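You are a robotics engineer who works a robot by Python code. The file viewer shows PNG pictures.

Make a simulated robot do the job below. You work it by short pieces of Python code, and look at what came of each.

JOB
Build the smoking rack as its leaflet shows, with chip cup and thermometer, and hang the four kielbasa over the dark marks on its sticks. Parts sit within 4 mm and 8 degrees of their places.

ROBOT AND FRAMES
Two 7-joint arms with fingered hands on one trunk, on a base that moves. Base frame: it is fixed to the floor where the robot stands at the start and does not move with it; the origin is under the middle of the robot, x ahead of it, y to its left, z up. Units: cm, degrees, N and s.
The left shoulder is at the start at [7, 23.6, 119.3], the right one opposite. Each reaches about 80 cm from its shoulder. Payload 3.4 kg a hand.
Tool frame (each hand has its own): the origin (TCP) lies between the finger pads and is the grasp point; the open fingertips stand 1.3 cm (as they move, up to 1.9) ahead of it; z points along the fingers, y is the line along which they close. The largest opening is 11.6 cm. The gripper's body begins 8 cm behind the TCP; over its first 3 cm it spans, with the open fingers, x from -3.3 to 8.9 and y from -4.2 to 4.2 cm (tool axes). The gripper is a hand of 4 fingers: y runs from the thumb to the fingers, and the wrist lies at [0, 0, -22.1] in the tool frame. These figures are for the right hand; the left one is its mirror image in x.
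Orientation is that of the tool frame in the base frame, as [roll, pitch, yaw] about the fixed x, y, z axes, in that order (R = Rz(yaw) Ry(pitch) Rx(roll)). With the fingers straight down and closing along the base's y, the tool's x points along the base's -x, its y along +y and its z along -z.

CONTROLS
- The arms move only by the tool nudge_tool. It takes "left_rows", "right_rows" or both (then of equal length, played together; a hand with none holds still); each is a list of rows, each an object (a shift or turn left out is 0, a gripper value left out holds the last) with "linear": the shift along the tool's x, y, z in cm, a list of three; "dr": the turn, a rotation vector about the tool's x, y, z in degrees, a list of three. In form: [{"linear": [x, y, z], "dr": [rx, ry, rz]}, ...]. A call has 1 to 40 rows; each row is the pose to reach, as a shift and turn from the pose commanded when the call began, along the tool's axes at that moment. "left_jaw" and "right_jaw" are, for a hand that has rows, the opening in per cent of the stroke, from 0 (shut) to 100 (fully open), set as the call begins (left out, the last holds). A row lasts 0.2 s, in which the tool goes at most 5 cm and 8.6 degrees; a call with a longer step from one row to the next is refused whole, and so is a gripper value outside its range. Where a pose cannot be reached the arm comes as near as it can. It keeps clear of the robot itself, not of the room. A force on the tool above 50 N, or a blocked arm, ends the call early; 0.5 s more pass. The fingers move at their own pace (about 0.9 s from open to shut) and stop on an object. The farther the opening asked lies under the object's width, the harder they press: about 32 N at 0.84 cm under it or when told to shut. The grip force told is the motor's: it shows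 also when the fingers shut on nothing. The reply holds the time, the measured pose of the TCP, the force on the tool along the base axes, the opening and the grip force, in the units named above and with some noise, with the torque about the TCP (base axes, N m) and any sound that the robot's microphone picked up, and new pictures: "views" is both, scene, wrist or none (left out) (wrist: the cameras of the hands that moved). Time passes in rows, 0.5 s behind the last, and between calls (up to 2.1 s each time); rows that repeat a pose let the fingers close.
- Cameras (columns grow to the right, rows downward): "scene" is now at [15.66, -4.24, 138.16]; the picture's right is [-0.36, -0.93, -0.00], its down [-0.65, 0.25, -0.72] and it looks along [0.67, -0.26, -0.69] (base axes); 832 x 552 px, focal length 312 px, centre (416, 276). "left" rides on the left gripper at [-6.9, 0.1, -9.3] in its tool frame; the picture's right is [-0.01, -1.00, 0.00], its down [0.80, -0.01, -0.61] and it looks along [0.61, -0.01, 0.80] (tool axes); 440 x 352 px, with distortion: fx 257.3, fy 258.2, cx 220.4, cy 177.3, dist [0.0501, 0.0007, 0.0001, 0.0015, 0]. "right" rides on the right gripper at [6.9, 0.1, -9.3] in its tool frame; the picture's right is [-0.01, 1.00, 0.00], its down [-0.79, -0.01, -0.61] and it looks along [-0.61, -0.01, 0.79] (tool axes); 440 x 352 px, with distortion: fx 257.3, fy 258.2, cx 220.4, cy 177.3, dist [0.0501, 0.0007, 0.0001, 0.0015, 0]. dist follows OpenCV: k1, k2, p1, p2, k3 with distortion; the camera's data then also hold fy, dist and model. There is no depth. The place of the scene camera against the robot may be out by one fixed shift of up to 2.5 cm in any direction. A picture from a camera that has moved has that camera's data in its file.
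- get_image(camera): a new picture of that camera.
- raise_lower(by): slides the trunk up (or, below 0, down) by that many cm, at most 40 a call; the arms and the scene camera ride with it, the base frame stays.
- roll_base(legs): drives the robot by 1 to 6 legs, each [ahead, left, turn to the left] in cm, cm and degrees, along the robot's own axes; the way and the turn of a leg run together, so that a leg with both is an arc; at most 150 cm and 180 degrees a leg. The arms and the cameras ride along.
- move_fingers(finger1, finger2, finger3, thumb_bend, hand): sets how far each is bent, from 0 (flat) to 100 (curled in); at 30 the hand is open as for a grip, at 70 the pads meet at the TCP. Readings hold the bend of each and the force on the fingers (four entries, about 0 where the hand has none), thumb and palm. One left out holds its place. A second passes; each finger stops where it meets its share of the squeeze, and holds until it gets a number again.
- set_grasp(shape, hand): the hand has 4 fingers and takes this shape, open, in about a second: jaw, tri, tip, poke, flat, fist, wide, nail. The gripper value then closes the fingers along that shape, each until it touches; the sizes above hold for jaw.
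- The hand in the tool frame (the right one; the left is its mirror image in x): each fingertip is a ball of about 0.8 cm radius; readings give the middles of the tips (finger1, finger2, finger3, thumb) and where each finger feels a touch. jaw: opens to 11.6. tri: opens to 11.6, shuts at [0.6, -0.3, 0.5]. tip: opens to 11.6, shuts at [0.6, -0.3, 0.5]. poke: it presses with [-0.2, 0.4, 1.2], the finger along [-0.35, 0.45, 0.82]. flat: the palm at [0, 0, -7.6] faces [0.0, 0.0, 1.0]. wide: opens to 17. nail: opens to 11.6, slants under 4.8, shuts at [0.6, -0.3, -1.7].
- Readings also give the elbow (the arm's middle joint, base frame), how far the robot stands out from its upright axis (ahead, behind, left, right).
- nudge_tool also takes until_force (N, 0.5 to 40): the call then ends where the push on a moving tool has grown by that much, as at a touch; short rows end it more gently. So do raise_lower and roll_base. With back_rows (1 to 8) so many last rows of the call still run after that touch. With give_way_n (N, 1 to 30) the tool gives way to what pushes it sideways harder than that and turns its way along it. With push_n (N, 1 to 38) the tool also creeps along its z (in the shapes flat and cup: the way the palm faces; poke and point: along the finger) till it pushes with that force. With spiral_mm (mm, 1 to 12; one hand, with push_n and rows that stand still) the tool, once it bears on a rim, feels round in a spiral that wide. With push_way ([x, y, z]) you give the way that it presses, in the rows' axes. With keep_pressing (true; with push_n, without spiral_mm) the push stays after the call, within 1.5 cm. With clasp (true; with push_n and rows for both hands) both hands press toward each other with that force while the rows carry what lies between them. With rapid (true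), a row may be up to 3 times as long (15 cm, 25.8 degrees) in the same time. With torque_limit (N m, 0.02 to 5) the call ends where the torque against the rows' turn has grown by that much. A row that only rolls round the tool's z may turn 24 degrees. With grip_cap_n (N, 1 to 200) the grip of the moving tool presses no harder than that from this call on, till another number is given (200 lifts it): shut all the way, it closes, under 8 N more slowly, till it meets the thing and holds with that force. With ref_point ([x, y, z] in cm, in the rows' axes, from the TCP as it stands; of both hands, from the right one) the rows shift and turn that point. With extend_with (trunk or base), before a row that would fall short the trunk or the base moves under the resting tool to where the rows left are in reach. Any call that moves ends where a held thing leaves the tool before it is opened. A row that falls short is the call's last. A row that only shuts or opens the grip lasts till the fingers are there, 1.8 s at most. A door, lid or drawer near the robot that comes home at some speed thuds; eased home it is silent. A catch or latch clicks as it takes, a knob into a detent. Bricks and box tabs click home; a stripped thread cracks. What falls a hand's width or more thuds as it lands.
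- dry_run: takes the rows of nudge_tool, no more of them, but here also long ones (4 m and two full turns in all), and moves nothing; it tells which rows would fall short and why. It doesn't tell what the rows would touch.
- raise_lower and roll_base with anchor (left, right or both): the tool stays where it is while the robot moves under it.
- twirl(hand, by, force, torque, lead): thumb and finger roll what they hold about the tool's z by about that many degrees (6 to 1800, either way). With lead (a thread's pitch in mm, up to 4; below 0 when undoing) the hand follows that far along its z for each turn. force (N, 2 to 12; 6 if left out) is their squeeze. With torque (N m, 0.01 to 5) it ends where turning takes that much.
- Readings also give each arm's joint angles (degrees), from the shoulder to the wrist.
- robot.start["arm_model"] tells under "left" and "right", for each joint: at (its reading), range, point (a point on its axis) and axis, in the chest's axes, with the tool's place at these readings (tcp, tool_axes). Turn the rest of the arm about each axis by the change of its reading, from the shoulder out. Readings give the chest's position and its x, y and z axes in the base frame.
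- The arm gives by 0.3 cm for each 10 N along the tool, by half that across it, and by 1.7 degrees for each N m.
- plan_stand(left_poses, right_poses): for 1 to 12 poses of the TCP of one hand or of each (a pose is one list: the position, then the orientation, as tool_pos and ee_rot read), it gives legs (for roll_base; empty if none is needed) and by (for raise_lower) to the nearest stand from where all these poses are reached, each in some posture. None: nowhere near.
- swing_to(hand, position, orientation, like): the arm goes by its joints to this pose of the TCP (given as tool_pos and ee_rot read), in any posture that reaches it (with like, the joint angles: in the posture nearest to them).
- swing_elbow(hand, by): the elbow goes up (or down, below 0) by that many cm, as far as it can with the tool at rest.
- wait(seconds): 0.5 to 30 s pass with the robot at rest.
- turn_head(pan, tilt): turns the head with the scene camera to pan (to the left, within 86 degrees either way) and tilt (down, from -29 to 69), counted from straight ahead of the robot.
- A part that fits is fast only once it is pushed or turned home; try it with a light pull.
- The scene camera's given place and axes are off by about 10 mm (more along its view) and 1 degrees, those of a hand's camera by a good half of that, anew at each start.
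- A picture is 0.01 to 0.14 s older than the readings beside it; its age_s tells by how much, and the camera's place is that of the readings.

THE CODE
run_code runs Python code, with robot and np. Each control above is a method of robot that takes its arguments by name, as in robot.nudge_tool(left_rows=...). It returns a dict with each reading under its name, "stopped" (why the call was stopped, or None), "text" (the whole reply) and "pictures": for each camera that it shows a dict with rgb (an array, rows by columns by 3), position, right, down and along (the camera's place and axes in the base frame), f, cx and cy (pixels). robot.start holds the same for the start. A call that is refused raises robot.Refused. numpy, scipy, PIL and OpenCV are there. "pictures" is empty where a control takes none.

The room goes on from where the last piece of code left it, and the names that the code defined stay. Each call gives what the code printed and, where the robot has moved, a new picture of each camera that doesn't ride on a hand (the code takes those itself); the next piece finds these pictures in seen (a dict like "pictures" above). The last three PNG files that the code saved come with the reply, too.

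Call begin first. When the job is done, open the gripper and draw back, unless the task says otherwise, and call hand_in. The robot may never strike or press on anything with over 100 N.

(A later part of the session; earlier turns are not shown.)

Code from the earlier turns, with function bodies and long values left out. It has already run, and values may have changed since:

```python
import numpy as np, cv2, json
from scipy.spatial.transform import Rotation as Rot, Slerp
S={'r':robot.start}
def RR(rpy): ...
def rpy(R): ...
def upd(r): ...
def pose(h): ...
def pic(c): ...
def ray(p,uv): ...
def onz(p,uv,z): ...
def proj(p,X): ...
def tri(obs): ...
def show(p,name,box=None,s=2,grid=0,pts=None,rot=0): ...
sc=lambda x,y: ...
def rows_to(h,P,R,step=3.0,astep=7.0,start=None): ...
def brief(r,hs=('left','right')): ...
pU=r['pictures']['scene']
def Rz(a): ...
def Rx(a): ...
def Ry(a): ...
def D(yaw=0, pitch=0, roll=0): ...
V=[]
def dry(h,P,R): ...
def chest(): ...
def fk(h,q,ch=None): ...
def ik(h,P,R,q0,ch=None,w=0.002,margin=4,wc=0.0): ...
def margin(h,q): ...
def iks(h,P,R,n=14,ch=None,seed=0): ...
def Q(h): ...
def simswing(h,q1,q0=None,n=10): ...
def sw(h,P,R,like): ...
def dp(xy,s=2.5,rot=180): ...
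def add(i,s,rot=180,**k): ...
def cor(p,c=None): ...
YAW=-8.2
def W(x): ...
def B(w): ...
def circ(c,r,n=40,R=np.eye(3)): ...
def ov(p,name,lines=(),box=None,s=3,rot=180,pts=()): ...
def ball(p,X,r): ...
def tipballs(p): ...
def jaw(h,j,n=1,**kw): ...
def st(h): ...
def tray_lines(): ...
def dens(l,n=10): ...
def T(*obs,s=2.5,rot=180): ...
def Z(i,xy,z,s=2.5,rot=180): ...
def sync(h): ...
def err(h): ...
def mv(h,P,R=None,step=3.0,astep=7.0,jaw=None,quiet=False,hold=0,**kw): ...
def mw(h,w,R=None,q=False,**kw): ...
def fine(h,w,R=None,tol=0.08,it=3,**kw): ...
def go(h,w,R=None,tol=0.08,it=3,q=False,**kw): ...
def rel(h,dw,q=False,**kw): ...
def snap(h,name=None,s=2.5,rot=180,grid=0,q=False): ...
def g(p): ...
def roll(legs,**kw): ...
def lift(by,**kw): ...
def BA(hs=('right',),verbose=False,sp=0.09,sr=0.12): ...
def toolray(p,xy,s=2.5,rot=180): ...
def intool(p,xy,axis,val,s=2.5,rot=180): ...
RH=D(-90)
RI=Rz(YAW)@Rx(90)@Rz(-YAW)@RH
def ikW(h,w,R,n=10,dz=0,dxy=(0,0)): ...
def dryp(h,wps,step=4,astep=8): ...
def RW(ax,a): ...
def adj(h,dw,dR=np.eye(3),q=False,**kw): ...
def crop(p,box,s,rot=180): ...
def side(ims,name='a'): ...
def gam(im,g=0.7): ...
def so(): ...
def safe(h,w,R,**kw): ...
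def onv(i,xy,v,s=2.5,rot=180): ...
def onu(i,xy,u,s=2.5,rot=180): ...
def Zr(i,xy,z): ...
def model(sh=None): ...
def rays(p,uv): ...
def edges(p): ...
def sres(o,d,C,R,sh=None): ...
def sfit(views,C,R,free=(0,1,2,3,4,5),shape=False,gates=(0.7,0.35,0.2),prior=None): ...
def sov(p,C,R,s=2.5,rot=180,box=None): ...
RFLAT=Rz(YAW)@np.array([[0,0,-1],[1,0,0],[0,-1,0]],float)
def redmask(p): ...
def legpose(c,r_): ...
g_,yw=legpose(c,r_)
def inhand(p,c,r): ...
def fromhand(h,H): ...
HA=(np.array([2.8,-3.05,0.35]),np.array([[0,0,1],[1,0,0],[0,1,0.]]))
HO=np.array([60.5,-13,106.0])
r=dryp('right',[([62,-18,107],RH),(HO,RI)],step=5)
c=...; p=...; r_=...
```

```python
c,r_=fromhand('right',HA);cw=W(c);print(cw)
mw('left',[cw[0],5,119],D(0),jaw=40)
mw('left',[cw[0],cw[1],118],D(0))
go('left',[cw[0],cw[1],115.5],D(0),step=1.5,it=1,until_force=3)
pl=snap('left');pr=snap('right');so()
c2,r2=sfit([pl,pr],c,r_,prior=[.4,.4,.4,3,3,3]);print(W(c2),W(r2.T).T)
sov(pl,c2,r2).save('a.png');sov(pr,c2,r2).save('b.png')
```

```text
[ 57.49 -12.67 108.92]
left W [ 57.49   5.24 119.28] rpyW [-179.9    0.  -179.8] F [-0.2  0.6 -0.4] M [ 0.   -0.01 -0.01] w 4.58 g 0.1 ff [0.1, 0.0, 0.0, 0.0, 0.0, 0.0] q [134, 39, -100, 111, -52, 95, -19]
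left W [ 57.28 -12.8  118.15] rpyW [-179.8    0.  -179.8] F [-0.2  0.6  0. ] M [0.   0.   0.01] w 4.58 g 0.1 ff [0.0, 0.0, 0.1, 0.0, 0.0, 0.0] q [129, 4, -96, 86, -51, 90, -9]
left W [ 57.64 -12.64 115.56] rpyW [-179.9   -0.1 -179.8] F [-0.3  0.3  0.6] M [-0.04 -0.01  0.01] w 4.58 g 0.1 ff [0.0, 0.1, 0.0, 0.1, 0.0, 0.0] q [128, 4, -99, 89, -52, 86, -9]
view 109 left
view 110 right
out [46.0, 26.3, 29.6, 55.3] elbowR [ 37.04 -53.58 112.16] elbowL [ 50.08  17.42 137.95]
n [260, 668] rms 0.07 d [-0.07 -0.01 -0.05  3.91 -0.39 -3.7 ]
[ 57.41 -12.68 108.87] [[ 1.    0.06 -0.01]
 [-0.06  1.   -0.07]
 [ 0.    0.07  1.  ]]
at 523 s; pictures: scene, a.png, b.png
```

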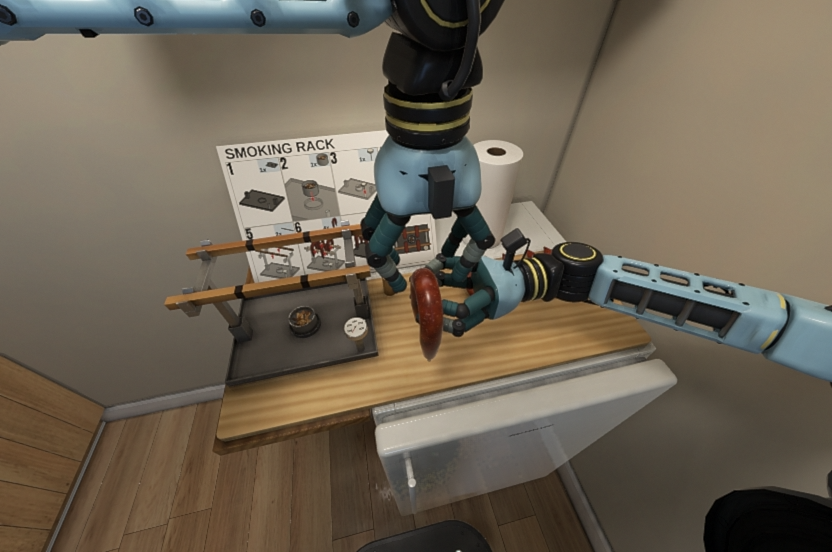

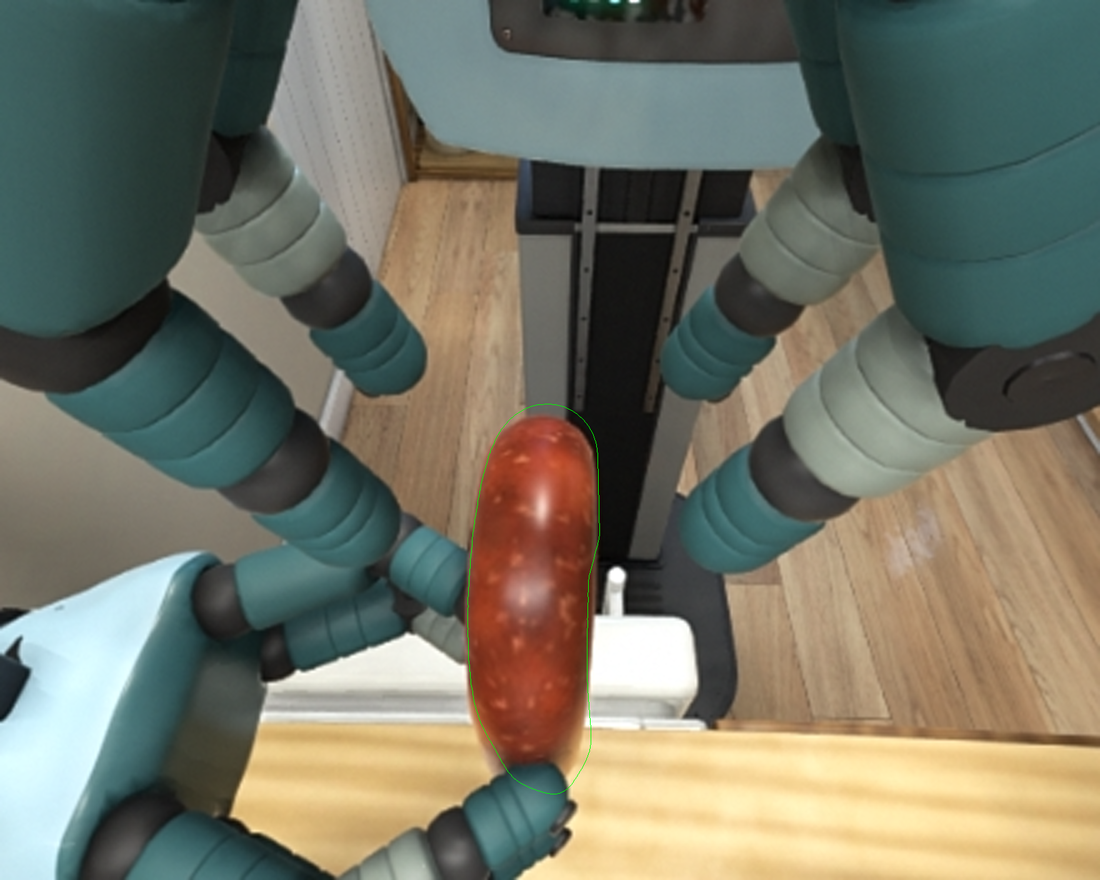

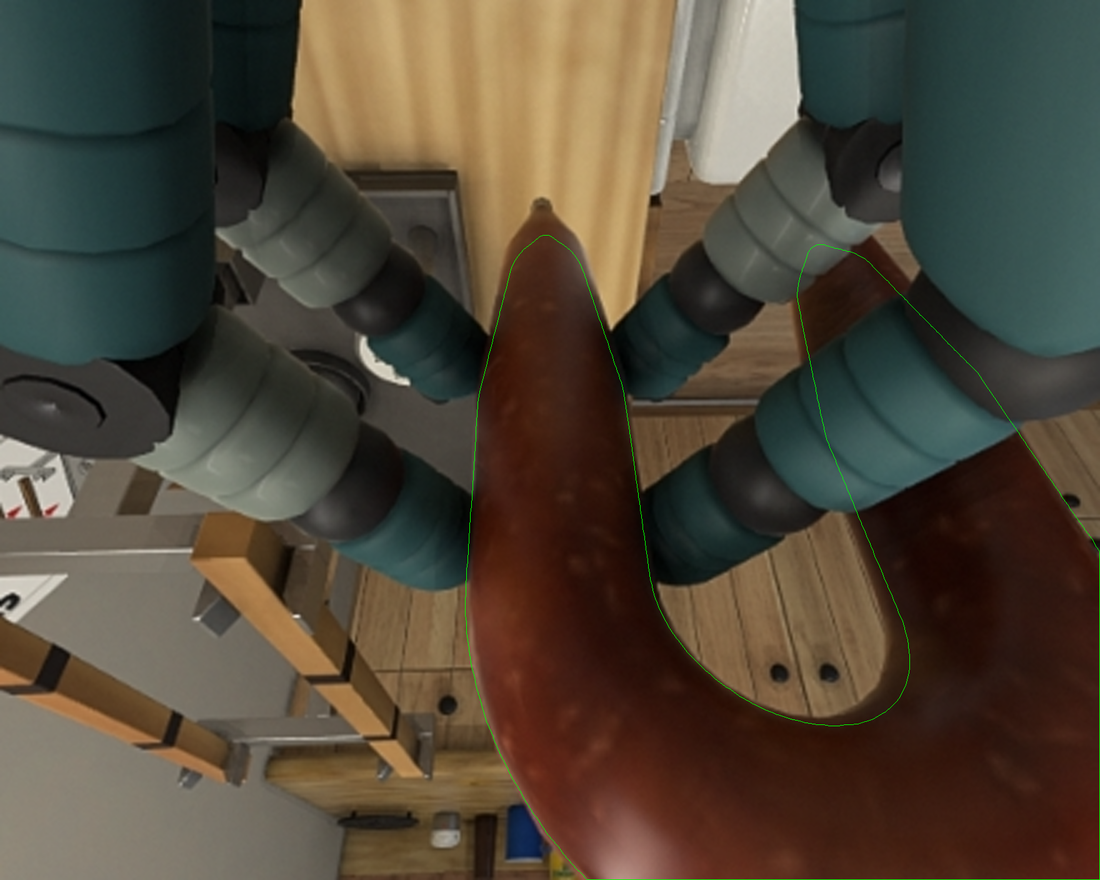

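```python
r=go('left',[57.58,-12.68,111.75],D(0),step=0.7,it=1,until_force=3)
pl=snap('left');pr=snap('right');st('right')
c,r_=fromhand('right',HA)
sov(pl,c,r_).save('a.png');sov(pr,c,r_).save('b.png')
```

```text
left W [ 57.61 -12.77 111.78] rpyW [-179.9    0.  -179.8] F [-0.3 -0.  -0.1] M [0.03 0.   0.  ] w 4.58 g 0.1 ff [0.0, 0.0, 0.0, 0.0, 0.0, 0.0] q [125, 4, -101, 93, -55, 81, -8]
view 111 left
view 112 right
right W [ 60.63 -13.05 106.1 ] rpyW [  1.1 -89.7 -91. ] F [-0.6 -0.4 -0.6] M [ 0.01 -0.04 -0.02] w 2.25 g 12.3 ff [9.8, 10.0, 9.6, 0.1, 10.5, 0.0] q [37, 68, -58, 114, 164, -48, -13]
at 526 s; pictures: scene, a.png, b.png
```

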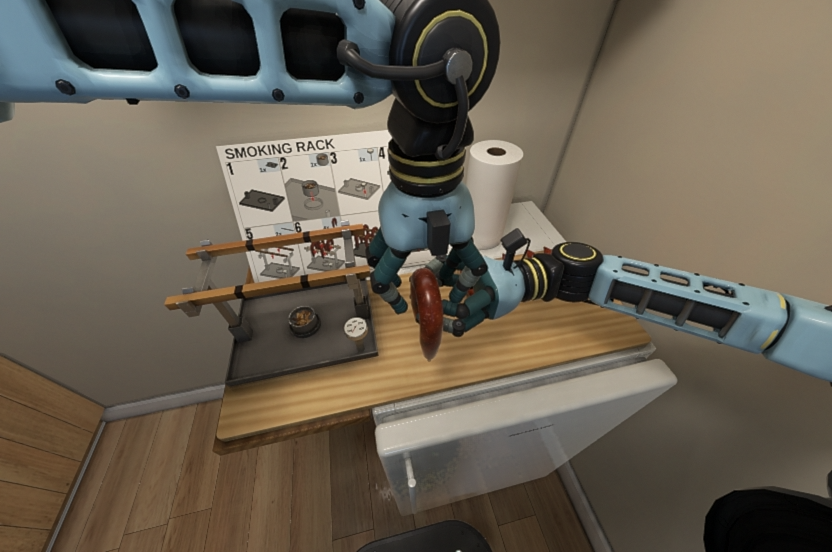

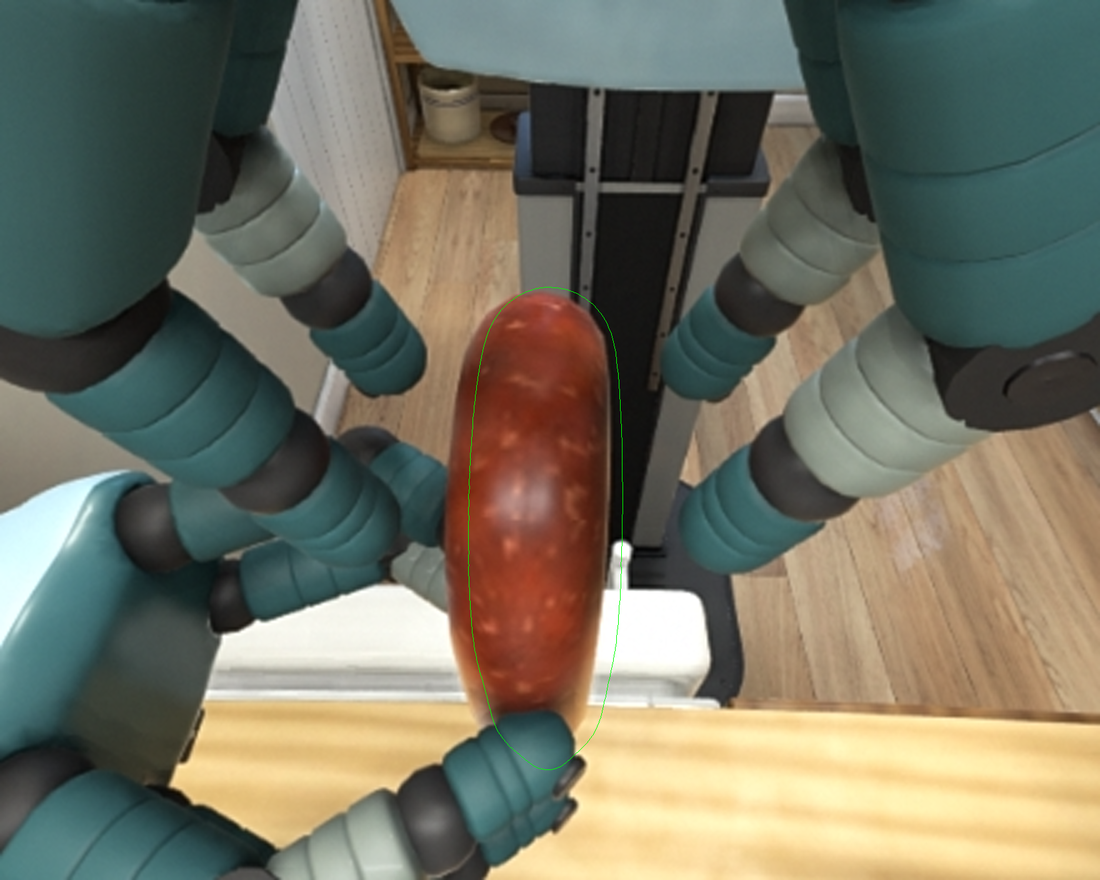

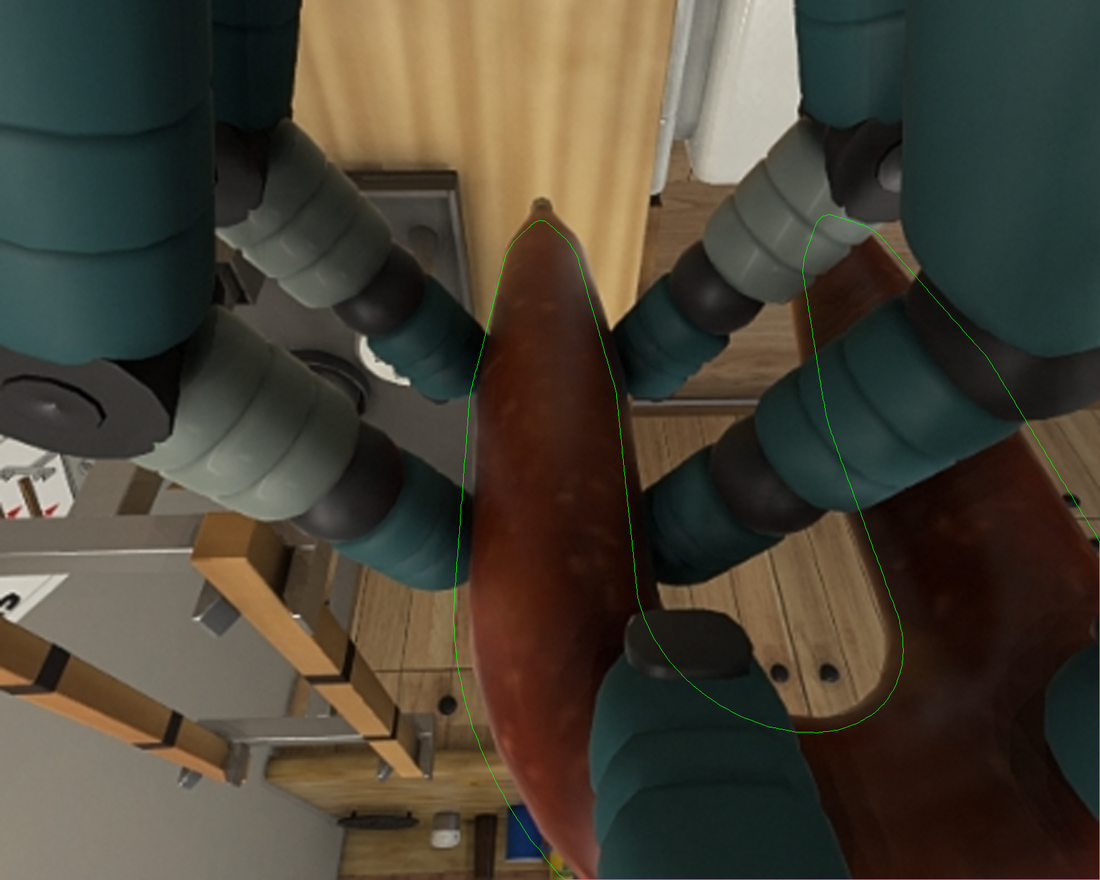

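```python
adj('left',[-0.1,-0.19,0],q=True)
jaw('left',0,1,grip_cap_n=12);upd(robot.wait(seconds=1));st('left');st('right');print(S['r']['left_fingertips'],S['r'].get('left_touch'))
pl=snap('left','a')
```

```text
left W [ 57.46 -12.96 111.72] rpyW [-179.9   -0.1 -179.8] F [ 0.7 -0.9 -0.7] M [ 0.   -0.03 -0.06] w 2.06 g 12.4 ff [10.6, 10.6, 9.4, 0.1, 12.2, 0.0] q [125, 4, -101, 93, -55, 81, -7]
right W [ 60.63 -13.04 106.11] rpyW [ -3.6 -89.9 -86.3] F [-0.6  0.7 -0.2] M [-0.04 -0.02  0.07] w 2.25 g 12.2 ff [9.9, 10.1, 9.8, 0.0, 10.3, 0.1] q [37, 68, -58, 114, 164, -48, -13]
[[-1.89, 1.87, 0.47], [1.89, 1.9, 0.39], [1.97, -1.73, 0.38], [-1.83, -1.72, 0.46]] [[-1.84, 1.27, 0.4], [1.85, 1.35, 0.42], [1.82, -1.17, 0.43], [-1.88, -1.21, 0.54]]
view 113 left
at 530 s; pictures: scene, a.png
```

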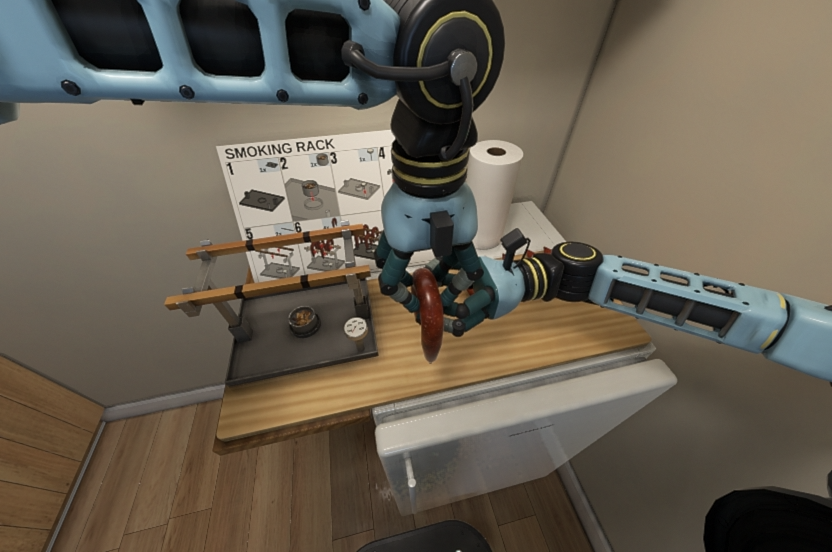

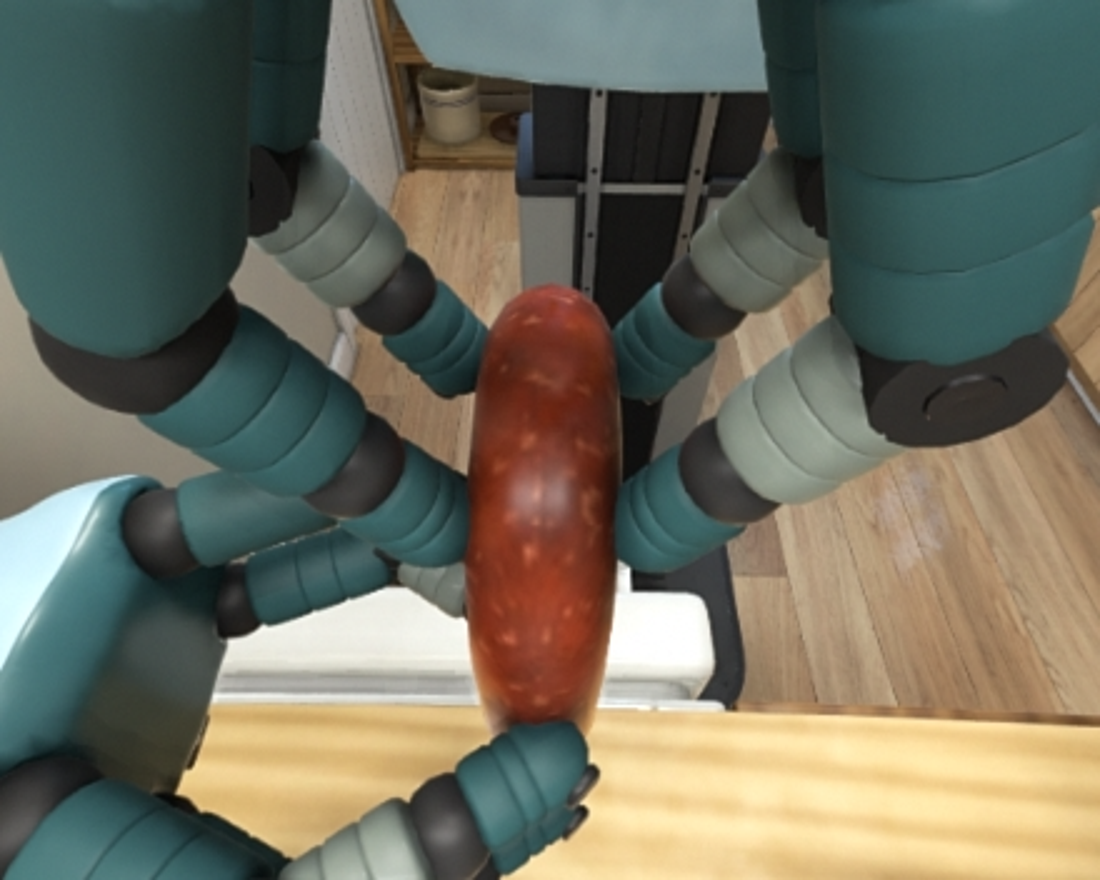

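```python
c,r_=fromhand('right',HA)
jaw('right',31,4);st('left')
adj('right',[0,-4,0],step=0.8,until_force=3)
adj('right',[-1,-7,0],step=2,jaw=None);so()
jaw('right',100,4)
pl=snap('left');pr=snap('right');st('left')
c2,r2=sfit([pl,pr],c,r_,prior=[.4,.4,.4,3,3,3]);print(W(c2),W(r2.T).T);HB=inhand(pl,c2,r2);print(HB)
sov(pl,c2,r2).save('a.png');sov(pr,c2,r2,rot=0).save('b.png')
```

```text
left W [ 57.56 -12.89 111.77] rpyW [-179.9    0.  -179.7] F [ 0.1 -0.3 -0.3] M [-0.01  0.01 -0.03] w 2.08 g 12.5 ff [11.3, 10.2, 9.5, 0.0, 12.0, 0.0] q [125, 4, -101, 93, -55, 81, -7]
right W [ 60.47 -16.89 106.08] rpyW [-20.9 -89.7 -69. ] F [-0.1 -0.   0. ] M [-0.02  0.01  0.01] w 3.66 g 0.0 ff [0.1, 0.1, 0.0, 0.0, 0.0, 0.1] q [29, 71, -50, 112, 165, -54, -13]
right W [ 59.57 -24.09 106.12] rpyW [-19.9 -89.8 -70.2] F [ 0.4 -0.1 -0.2] M [ 0.01 -0.01  0.02] w 3.66 g 0.0 ff [0.1, 0.0, 0.1, 0.1, 0.0, 0.1] q [5, 75, -24, 108, 165, -67, -13]
out [46.0, 26.3, 29.5, 56.8] elbowR [ 31.23 -55.31 113.63] elbowL [ 50.81  16.92 136.59]
view 114 left
view 115 right
left W [ 57.56 -12.89 111.77] rpyW [-179.9    0.  -179.7] F [-0.3 -0.8  0.7] M [ 0.02 -0.01  0.02] w 1.95 g 11.9 ff [11.1, 10.4, 9.8, 0.0, 11.8, 0.0] q [125, 4, -101, 93, -55, 82, -7]
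n [351, 615] rms 0.059 d [-0.2  -0.2  -0.12  0.76 -1.3  -0.91]
[ 57.38 -12.9  108.79] [[ 1.    0.01 -0.02]
 [-0.01  1.   -0.02]
 [ 0.02  0.02  1.  ]]
(array([0.17, 0.  , 2.98]), array([[-1.  , -0.02,  0.02],
       [-0.02,  1.  , -0.02],
       [-0.02, -0.02, -1.  ]]))
at 539 s; pictures: scene, a.png, b.png
```

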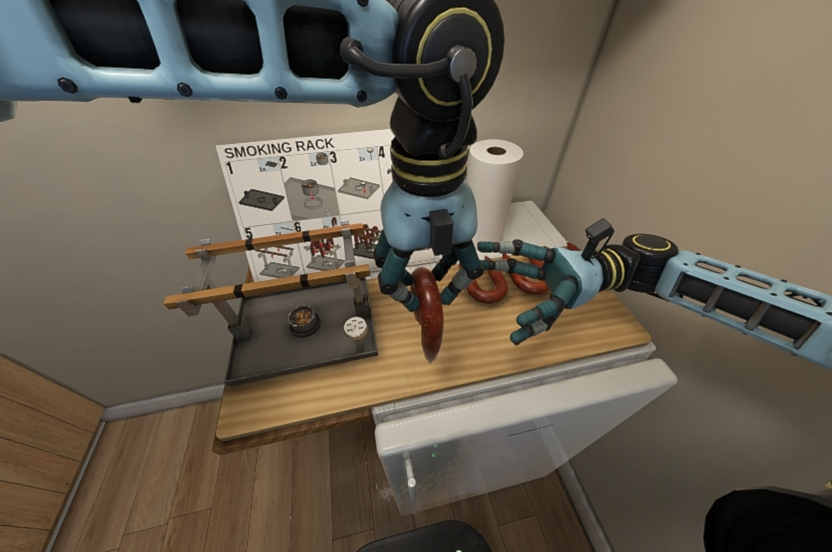

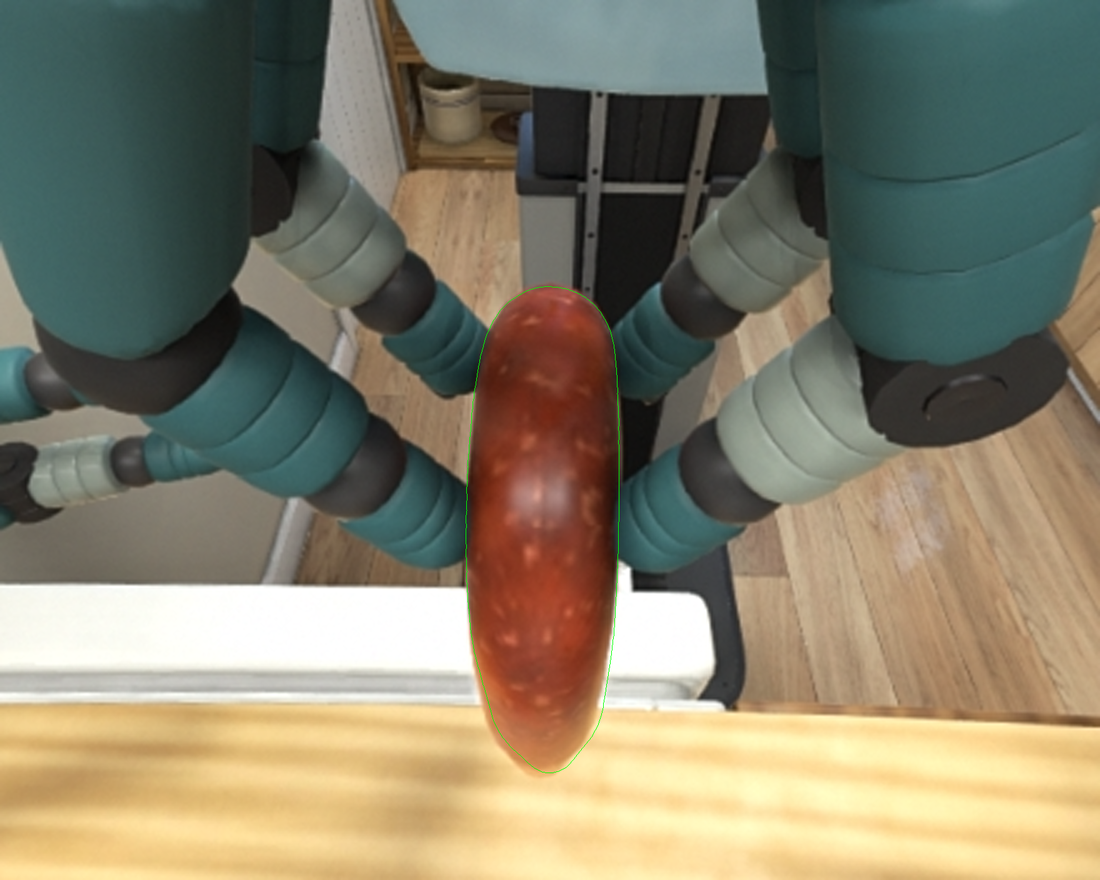

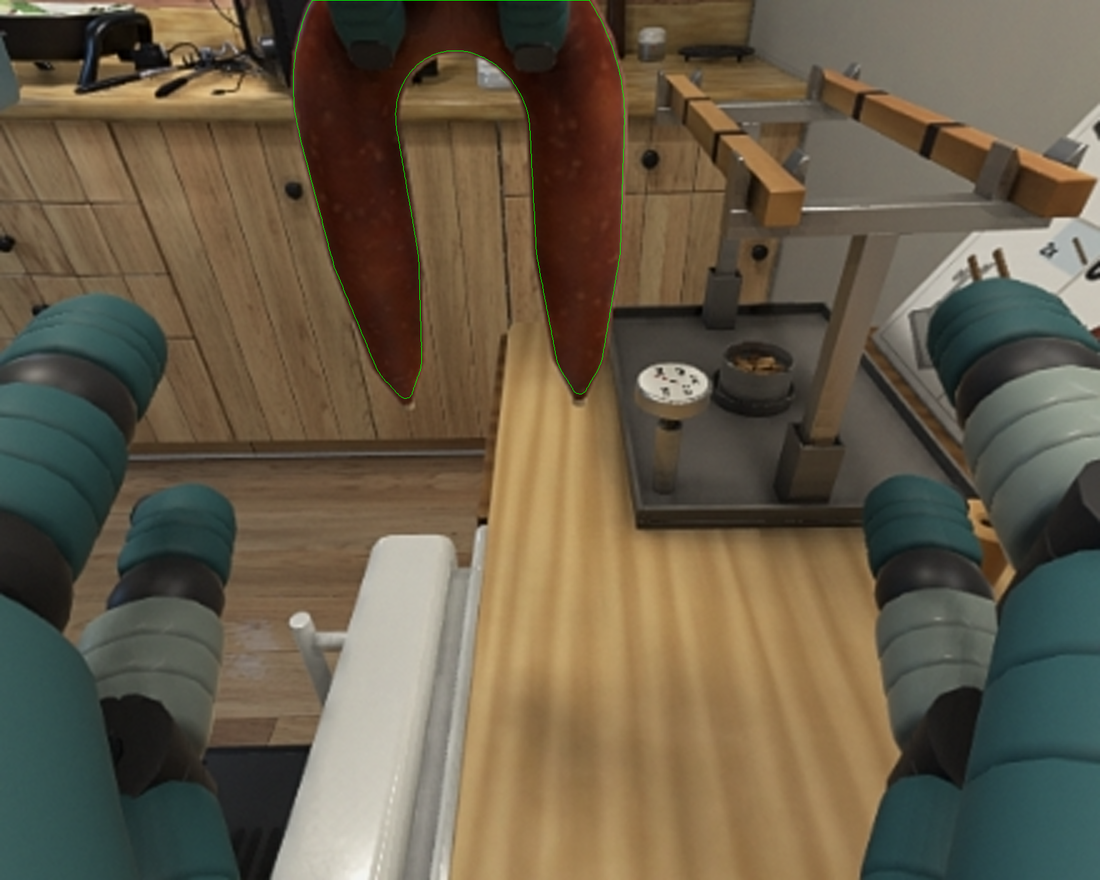

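```python
mw('left',[57.5,11.5,118],D(0))
r=upd(robot.turn_head(pan=0,tilt=5));pU2=r['pictures']['scene'];show(pU2,'a',s=1.5,grid=50);show(pU,'b',(230,120,430,240),6,grid=20)
r=upd(robot.turn_head(pan=-5,tilt=45))
```

```text
left W [ 57.65  11.51 118.19] rpyW [-179.7   -0.  -179.8] F [-0.8 -0.1 -2.2] M [ 0.01 -0.01  0.03] w 2.01 g 12.1 ff [11.8, 10.4, 10.1, 0.1, 12.0, 0.0] q [136, 51, -104, 116, -55, 98, -26]
at 544 s; pictures: scene, a.png, b.png
```

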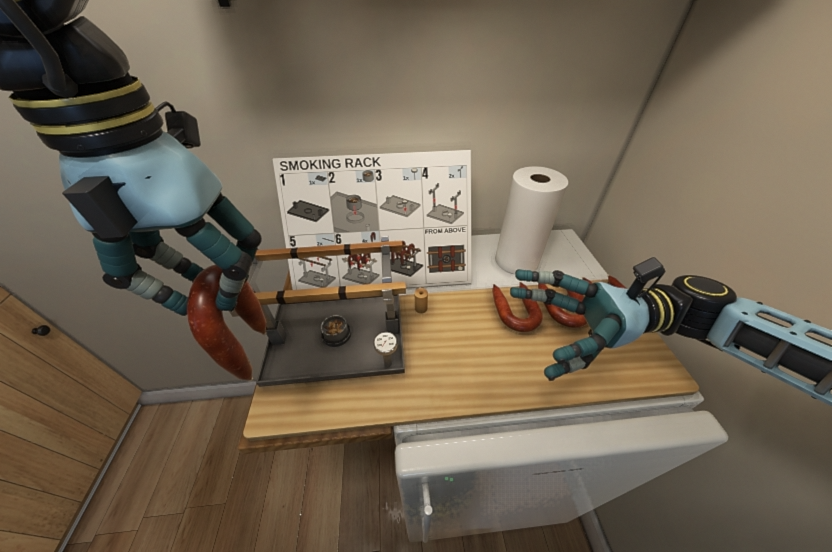

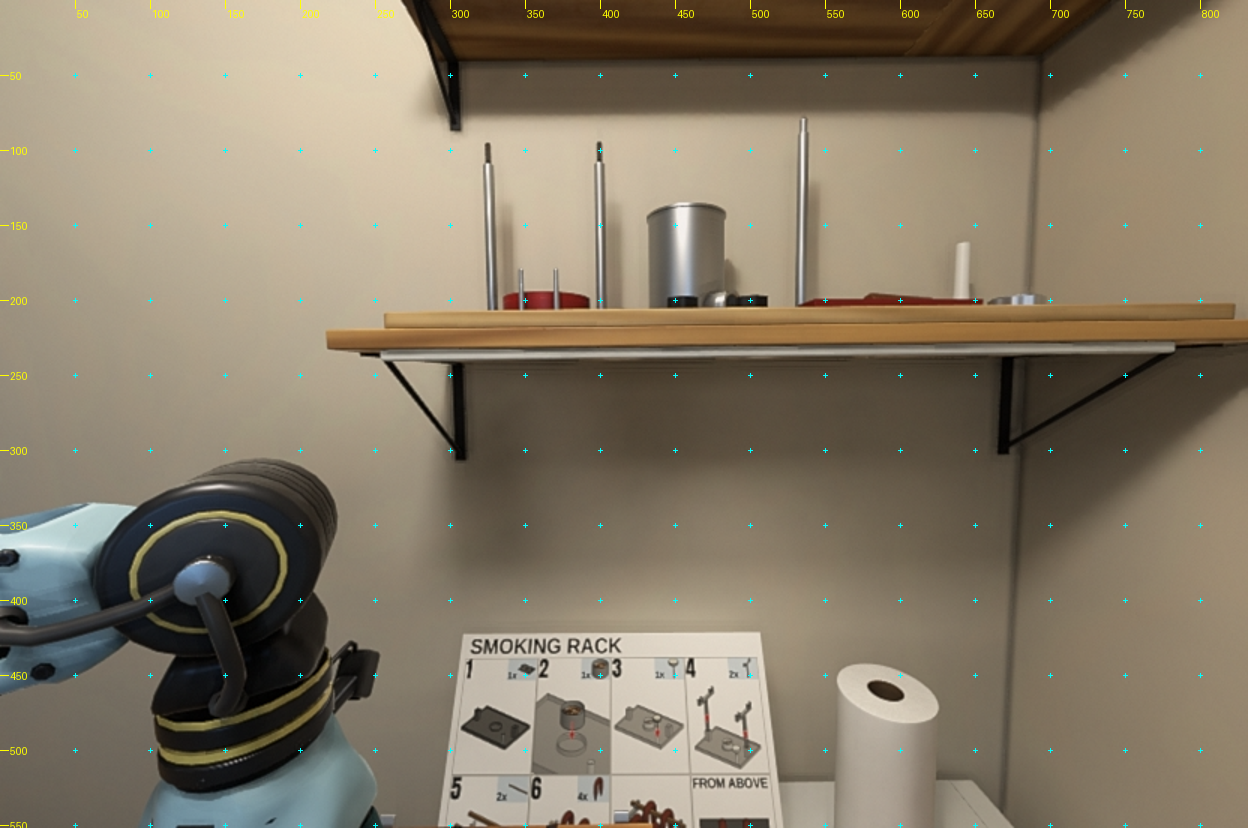

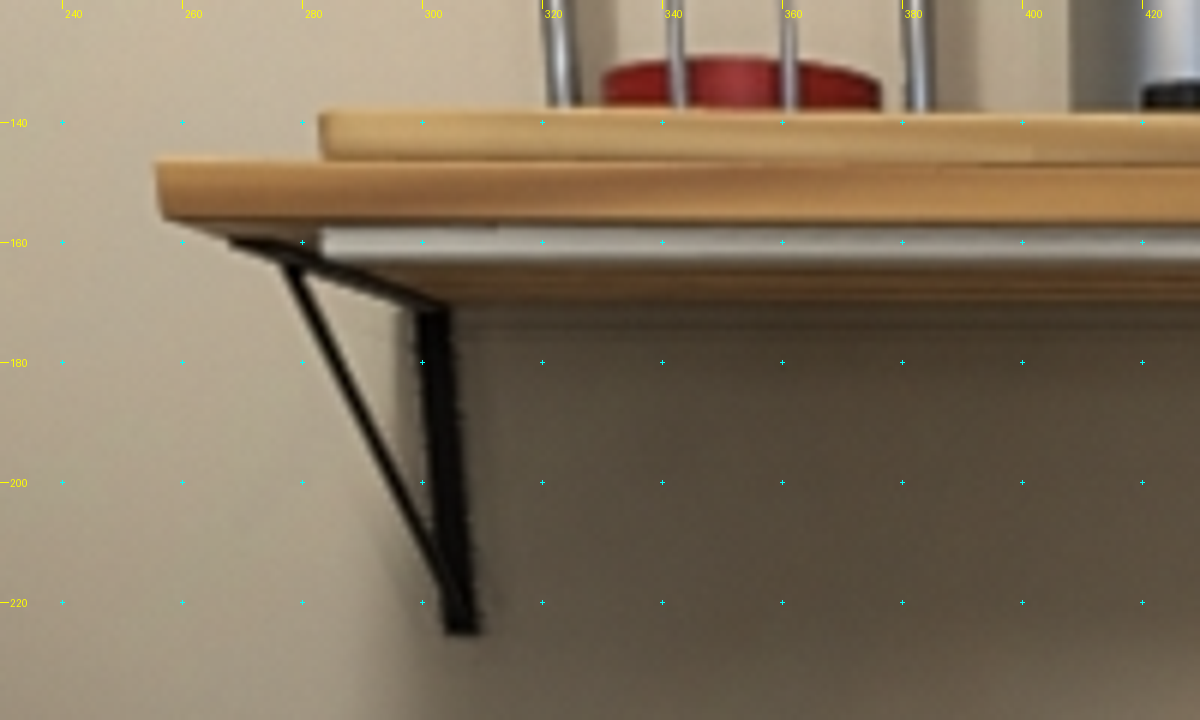

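```python
for n,a,b in [('shelf bottom corner',(257,156),(218,232)),('strip',(283.5,162),(254,240)),('bracket bottom',(306.5,225),(307,306)),('strut top',(278,164),(258,241))]:
    X,e=tri([(pU,a),(pU2,b)]);print(n,W(X),e)
w=pose('left')[0]+[0,0,22.1]
for dz in (0,4,5,6): print(dz,proj(pU2,w+[0,0,dz]))
```

```text
shelf bottom corner [ 82.09  20.83 150.85] [0.24, 0.24]
strip [ 83.05  16.53 149.88] [0.17, 0.17]
bracket bottom [112.89  19.96 135.11] [0.15, 0.15]
strut top [ 90.11  19.55 149.99] [0.09, 0.09]
0 [[127.47 392.34]]
4 [[121.87 326.82]]
5 [[120.43 310.04]]
6 [[118.98 293.1 ]]
at 544 s; pictures: none, as the robot has not moved
```

```python
RU=Rz(YAW)@np.eye(3)   # sausage upright: x along u, normal along v, bend up
def handfor(H,cw,Rs=RU):
    R=Rs@H[1].T;return W(B(cw)-R@H[0]),R
HB=(HB[0],Rot.from_matrix(HB[1]).as_matrix())
tw,tR=handfor(HB,[79.0,11.47,115.0]);print(tw,rpy(Rz(-YAW)@tR))
r=dryp('left',[(tw,tR),(tw-[0,0,11.6],tR)])
safe('right',[77,-17,110],RI);so()
if 'every' in r['text']:
    go('left',tw,tR,step=2,it=1);so()
    pl=snap('left');pr=snap('right')
    c,r_=fromhand('left',HB)
    sov(pl,c,r_).save('a.png');sov(pr,c,r_,rot=0).save('b.png')
```

```text
[ 79.24  11.53 117.98] [-178.96   -1.3  -178.9 ]
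9 every row is in reach
5 every row is in reach
right W [ 77.16 -16.99 109.9 ] rpyW [-26.4 -89.8 -63.5] F [0.2 0.1 0. ] M [ 0.   -0.02 -0.01] w 11.49 g 0.2 ff [0.0, 0.0, 0.1, 0.1, 0.0, 0.1] q [47, 34, -34, 68, 136, -78, 9]
out [63.7, 26.3, 49.9, 45.1] elbowR [ 46.82 -43.45 107.28] elbowL [ 42.36  37.56 134.65]
left W [ 79.35  11.49 117.74] rpyW [-178.8   -1.4 -178.8] F [ 0.4  1.1 -1.4] M [ 0.01  0.01 -0.01] w 2.01 g 12.1 ff [12.3, 10.0, 10.2, 0.0, 12.3, 0.1] q [117, 19, -106, 49, -65, 102, -59]
out [68.1, 26.3, 37.0, 45.2] elbowR [ 46.49 -43.47 107.06] elbowL [ 52.41  24.12 132.83]
view 116 left
view 117 right
at 552 s; pictures: scene, a.png, b.png
```

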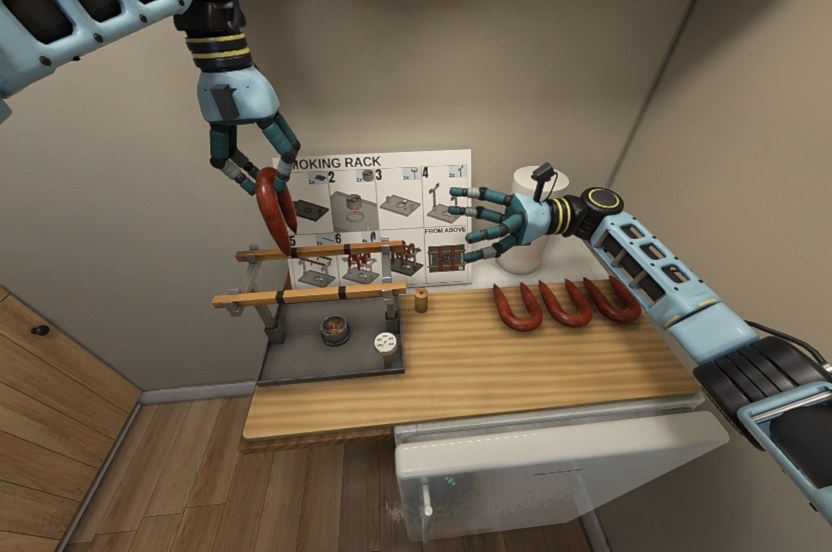

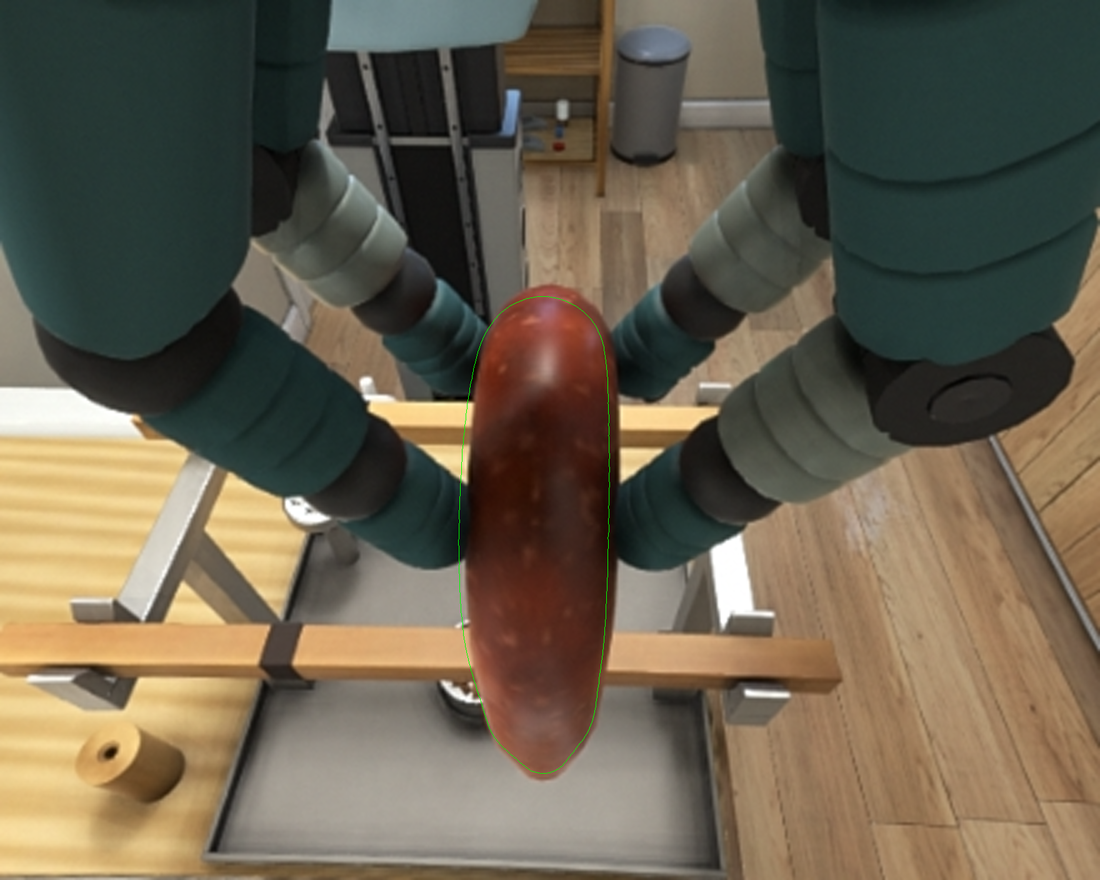

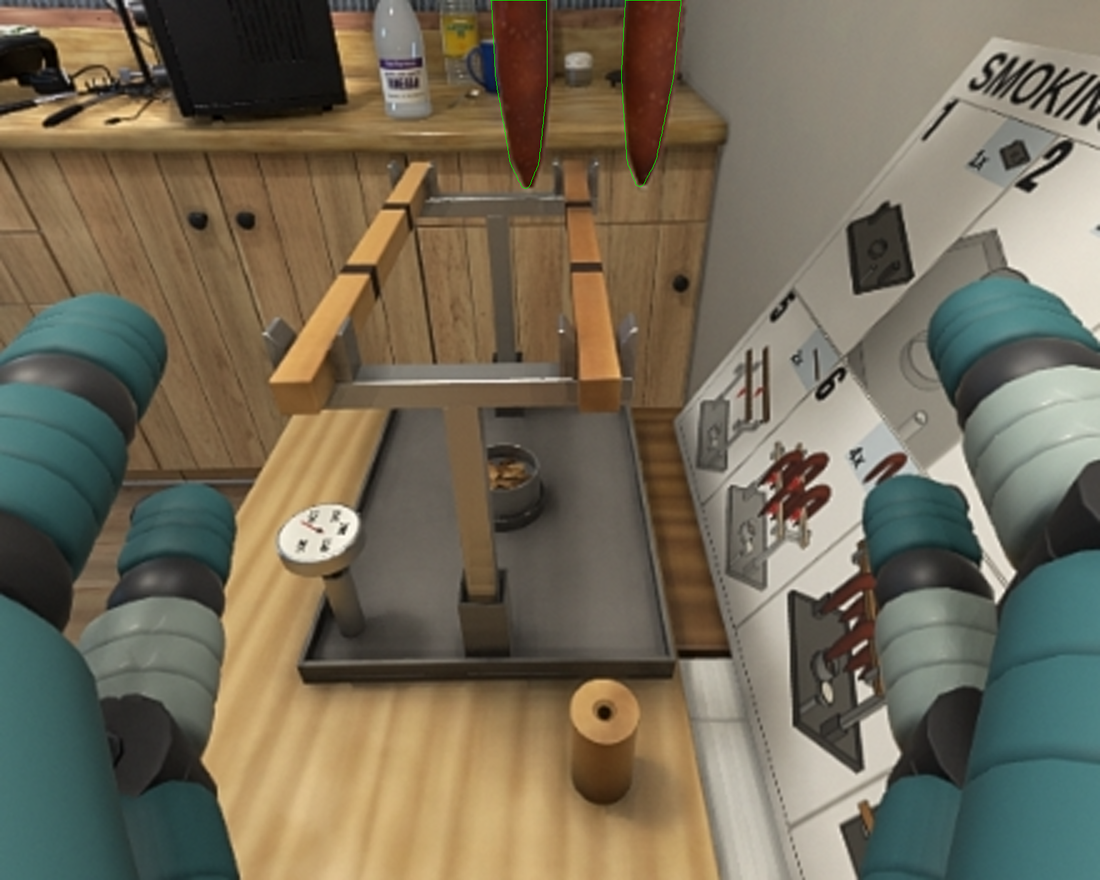

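```python
X,e=tri([(cor(V[117]),dp((992,38),2.5,0)),(cor(V[4]),dp((495,228),3))]);print('leaflet top',W(X),e)
def sv(p,H): return W(p['tp']+p['tR']@H[0])
print('sausage',sv(V[116],HB),'mark R',Z(116,(281,646),105.25),'left end',Z(116,(836,659),105.25))
```

```text
leaflet top [102.33  18.52 111.49] [0.02, 0.02]
sausage [ 79.11  11.41 114.76] mark R [ 78.93   2.37 105.25] left end [ 78.81  20.8  105.25]
at 552 s; pictures: none, as the robot has not moved
```

```python
r=rel('left',[-0.2,0,-4],step=1,until_force=3)
r=rel('left',[0,0,-5.5],step=1,until_force=3)
safe('right',[78.5,-15,107],RI)
pl=snap('left');pr=snap('right')
c,r_=fromhand('left',HB);print(W(c))
sov(pl,c,r_).save('a.png');sov(pr,c,r_,rot=0,box=(160,0,290,150),s=7).save('b.png')
```

```text
left W [ 79.1   11.47 114.02] rpyW [-178.8   -1.4 -178.8] F [ 0.2 -1.1 -2.2] M [-0.01 -0.04 -0.01] w 2.01 g 12.2 ff [12.0, 9.9, 9.9, 0.1, 11.9, 0.1] q [116, 22, -109, 57, -64, 96, -57]
left W [ 79.15  11.46 108.76] rpyW [-178.8   -1.4 -178.8] F [ 0.9 -0.8 -1.7] M [-0.04  0.   -0.03] w 2.01 g 12.3 ff [12.0, 10.6, 10.9, 0.0, 11.7, 0.0] q [112, 25, -110, 63, -66, 90, -54]
1 every row is in reach
right W [ 78.69 -15.07 106.91] rpyW [-18.7 -89.8 -71.4] F [0.3 0.1 0.1] M [-0.    0.01 -0.01] w 11.49 g 0.0 ff [0.0, 0.0, 0.1, 0.0, 0.1, 0.0] q [48, 29, -35, 60, 133, -79, 4]
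view 118 left
view 119 right
[ 78.92  11.4  105.73]
at 559 s; pictures: scene, a.png, b.png
```

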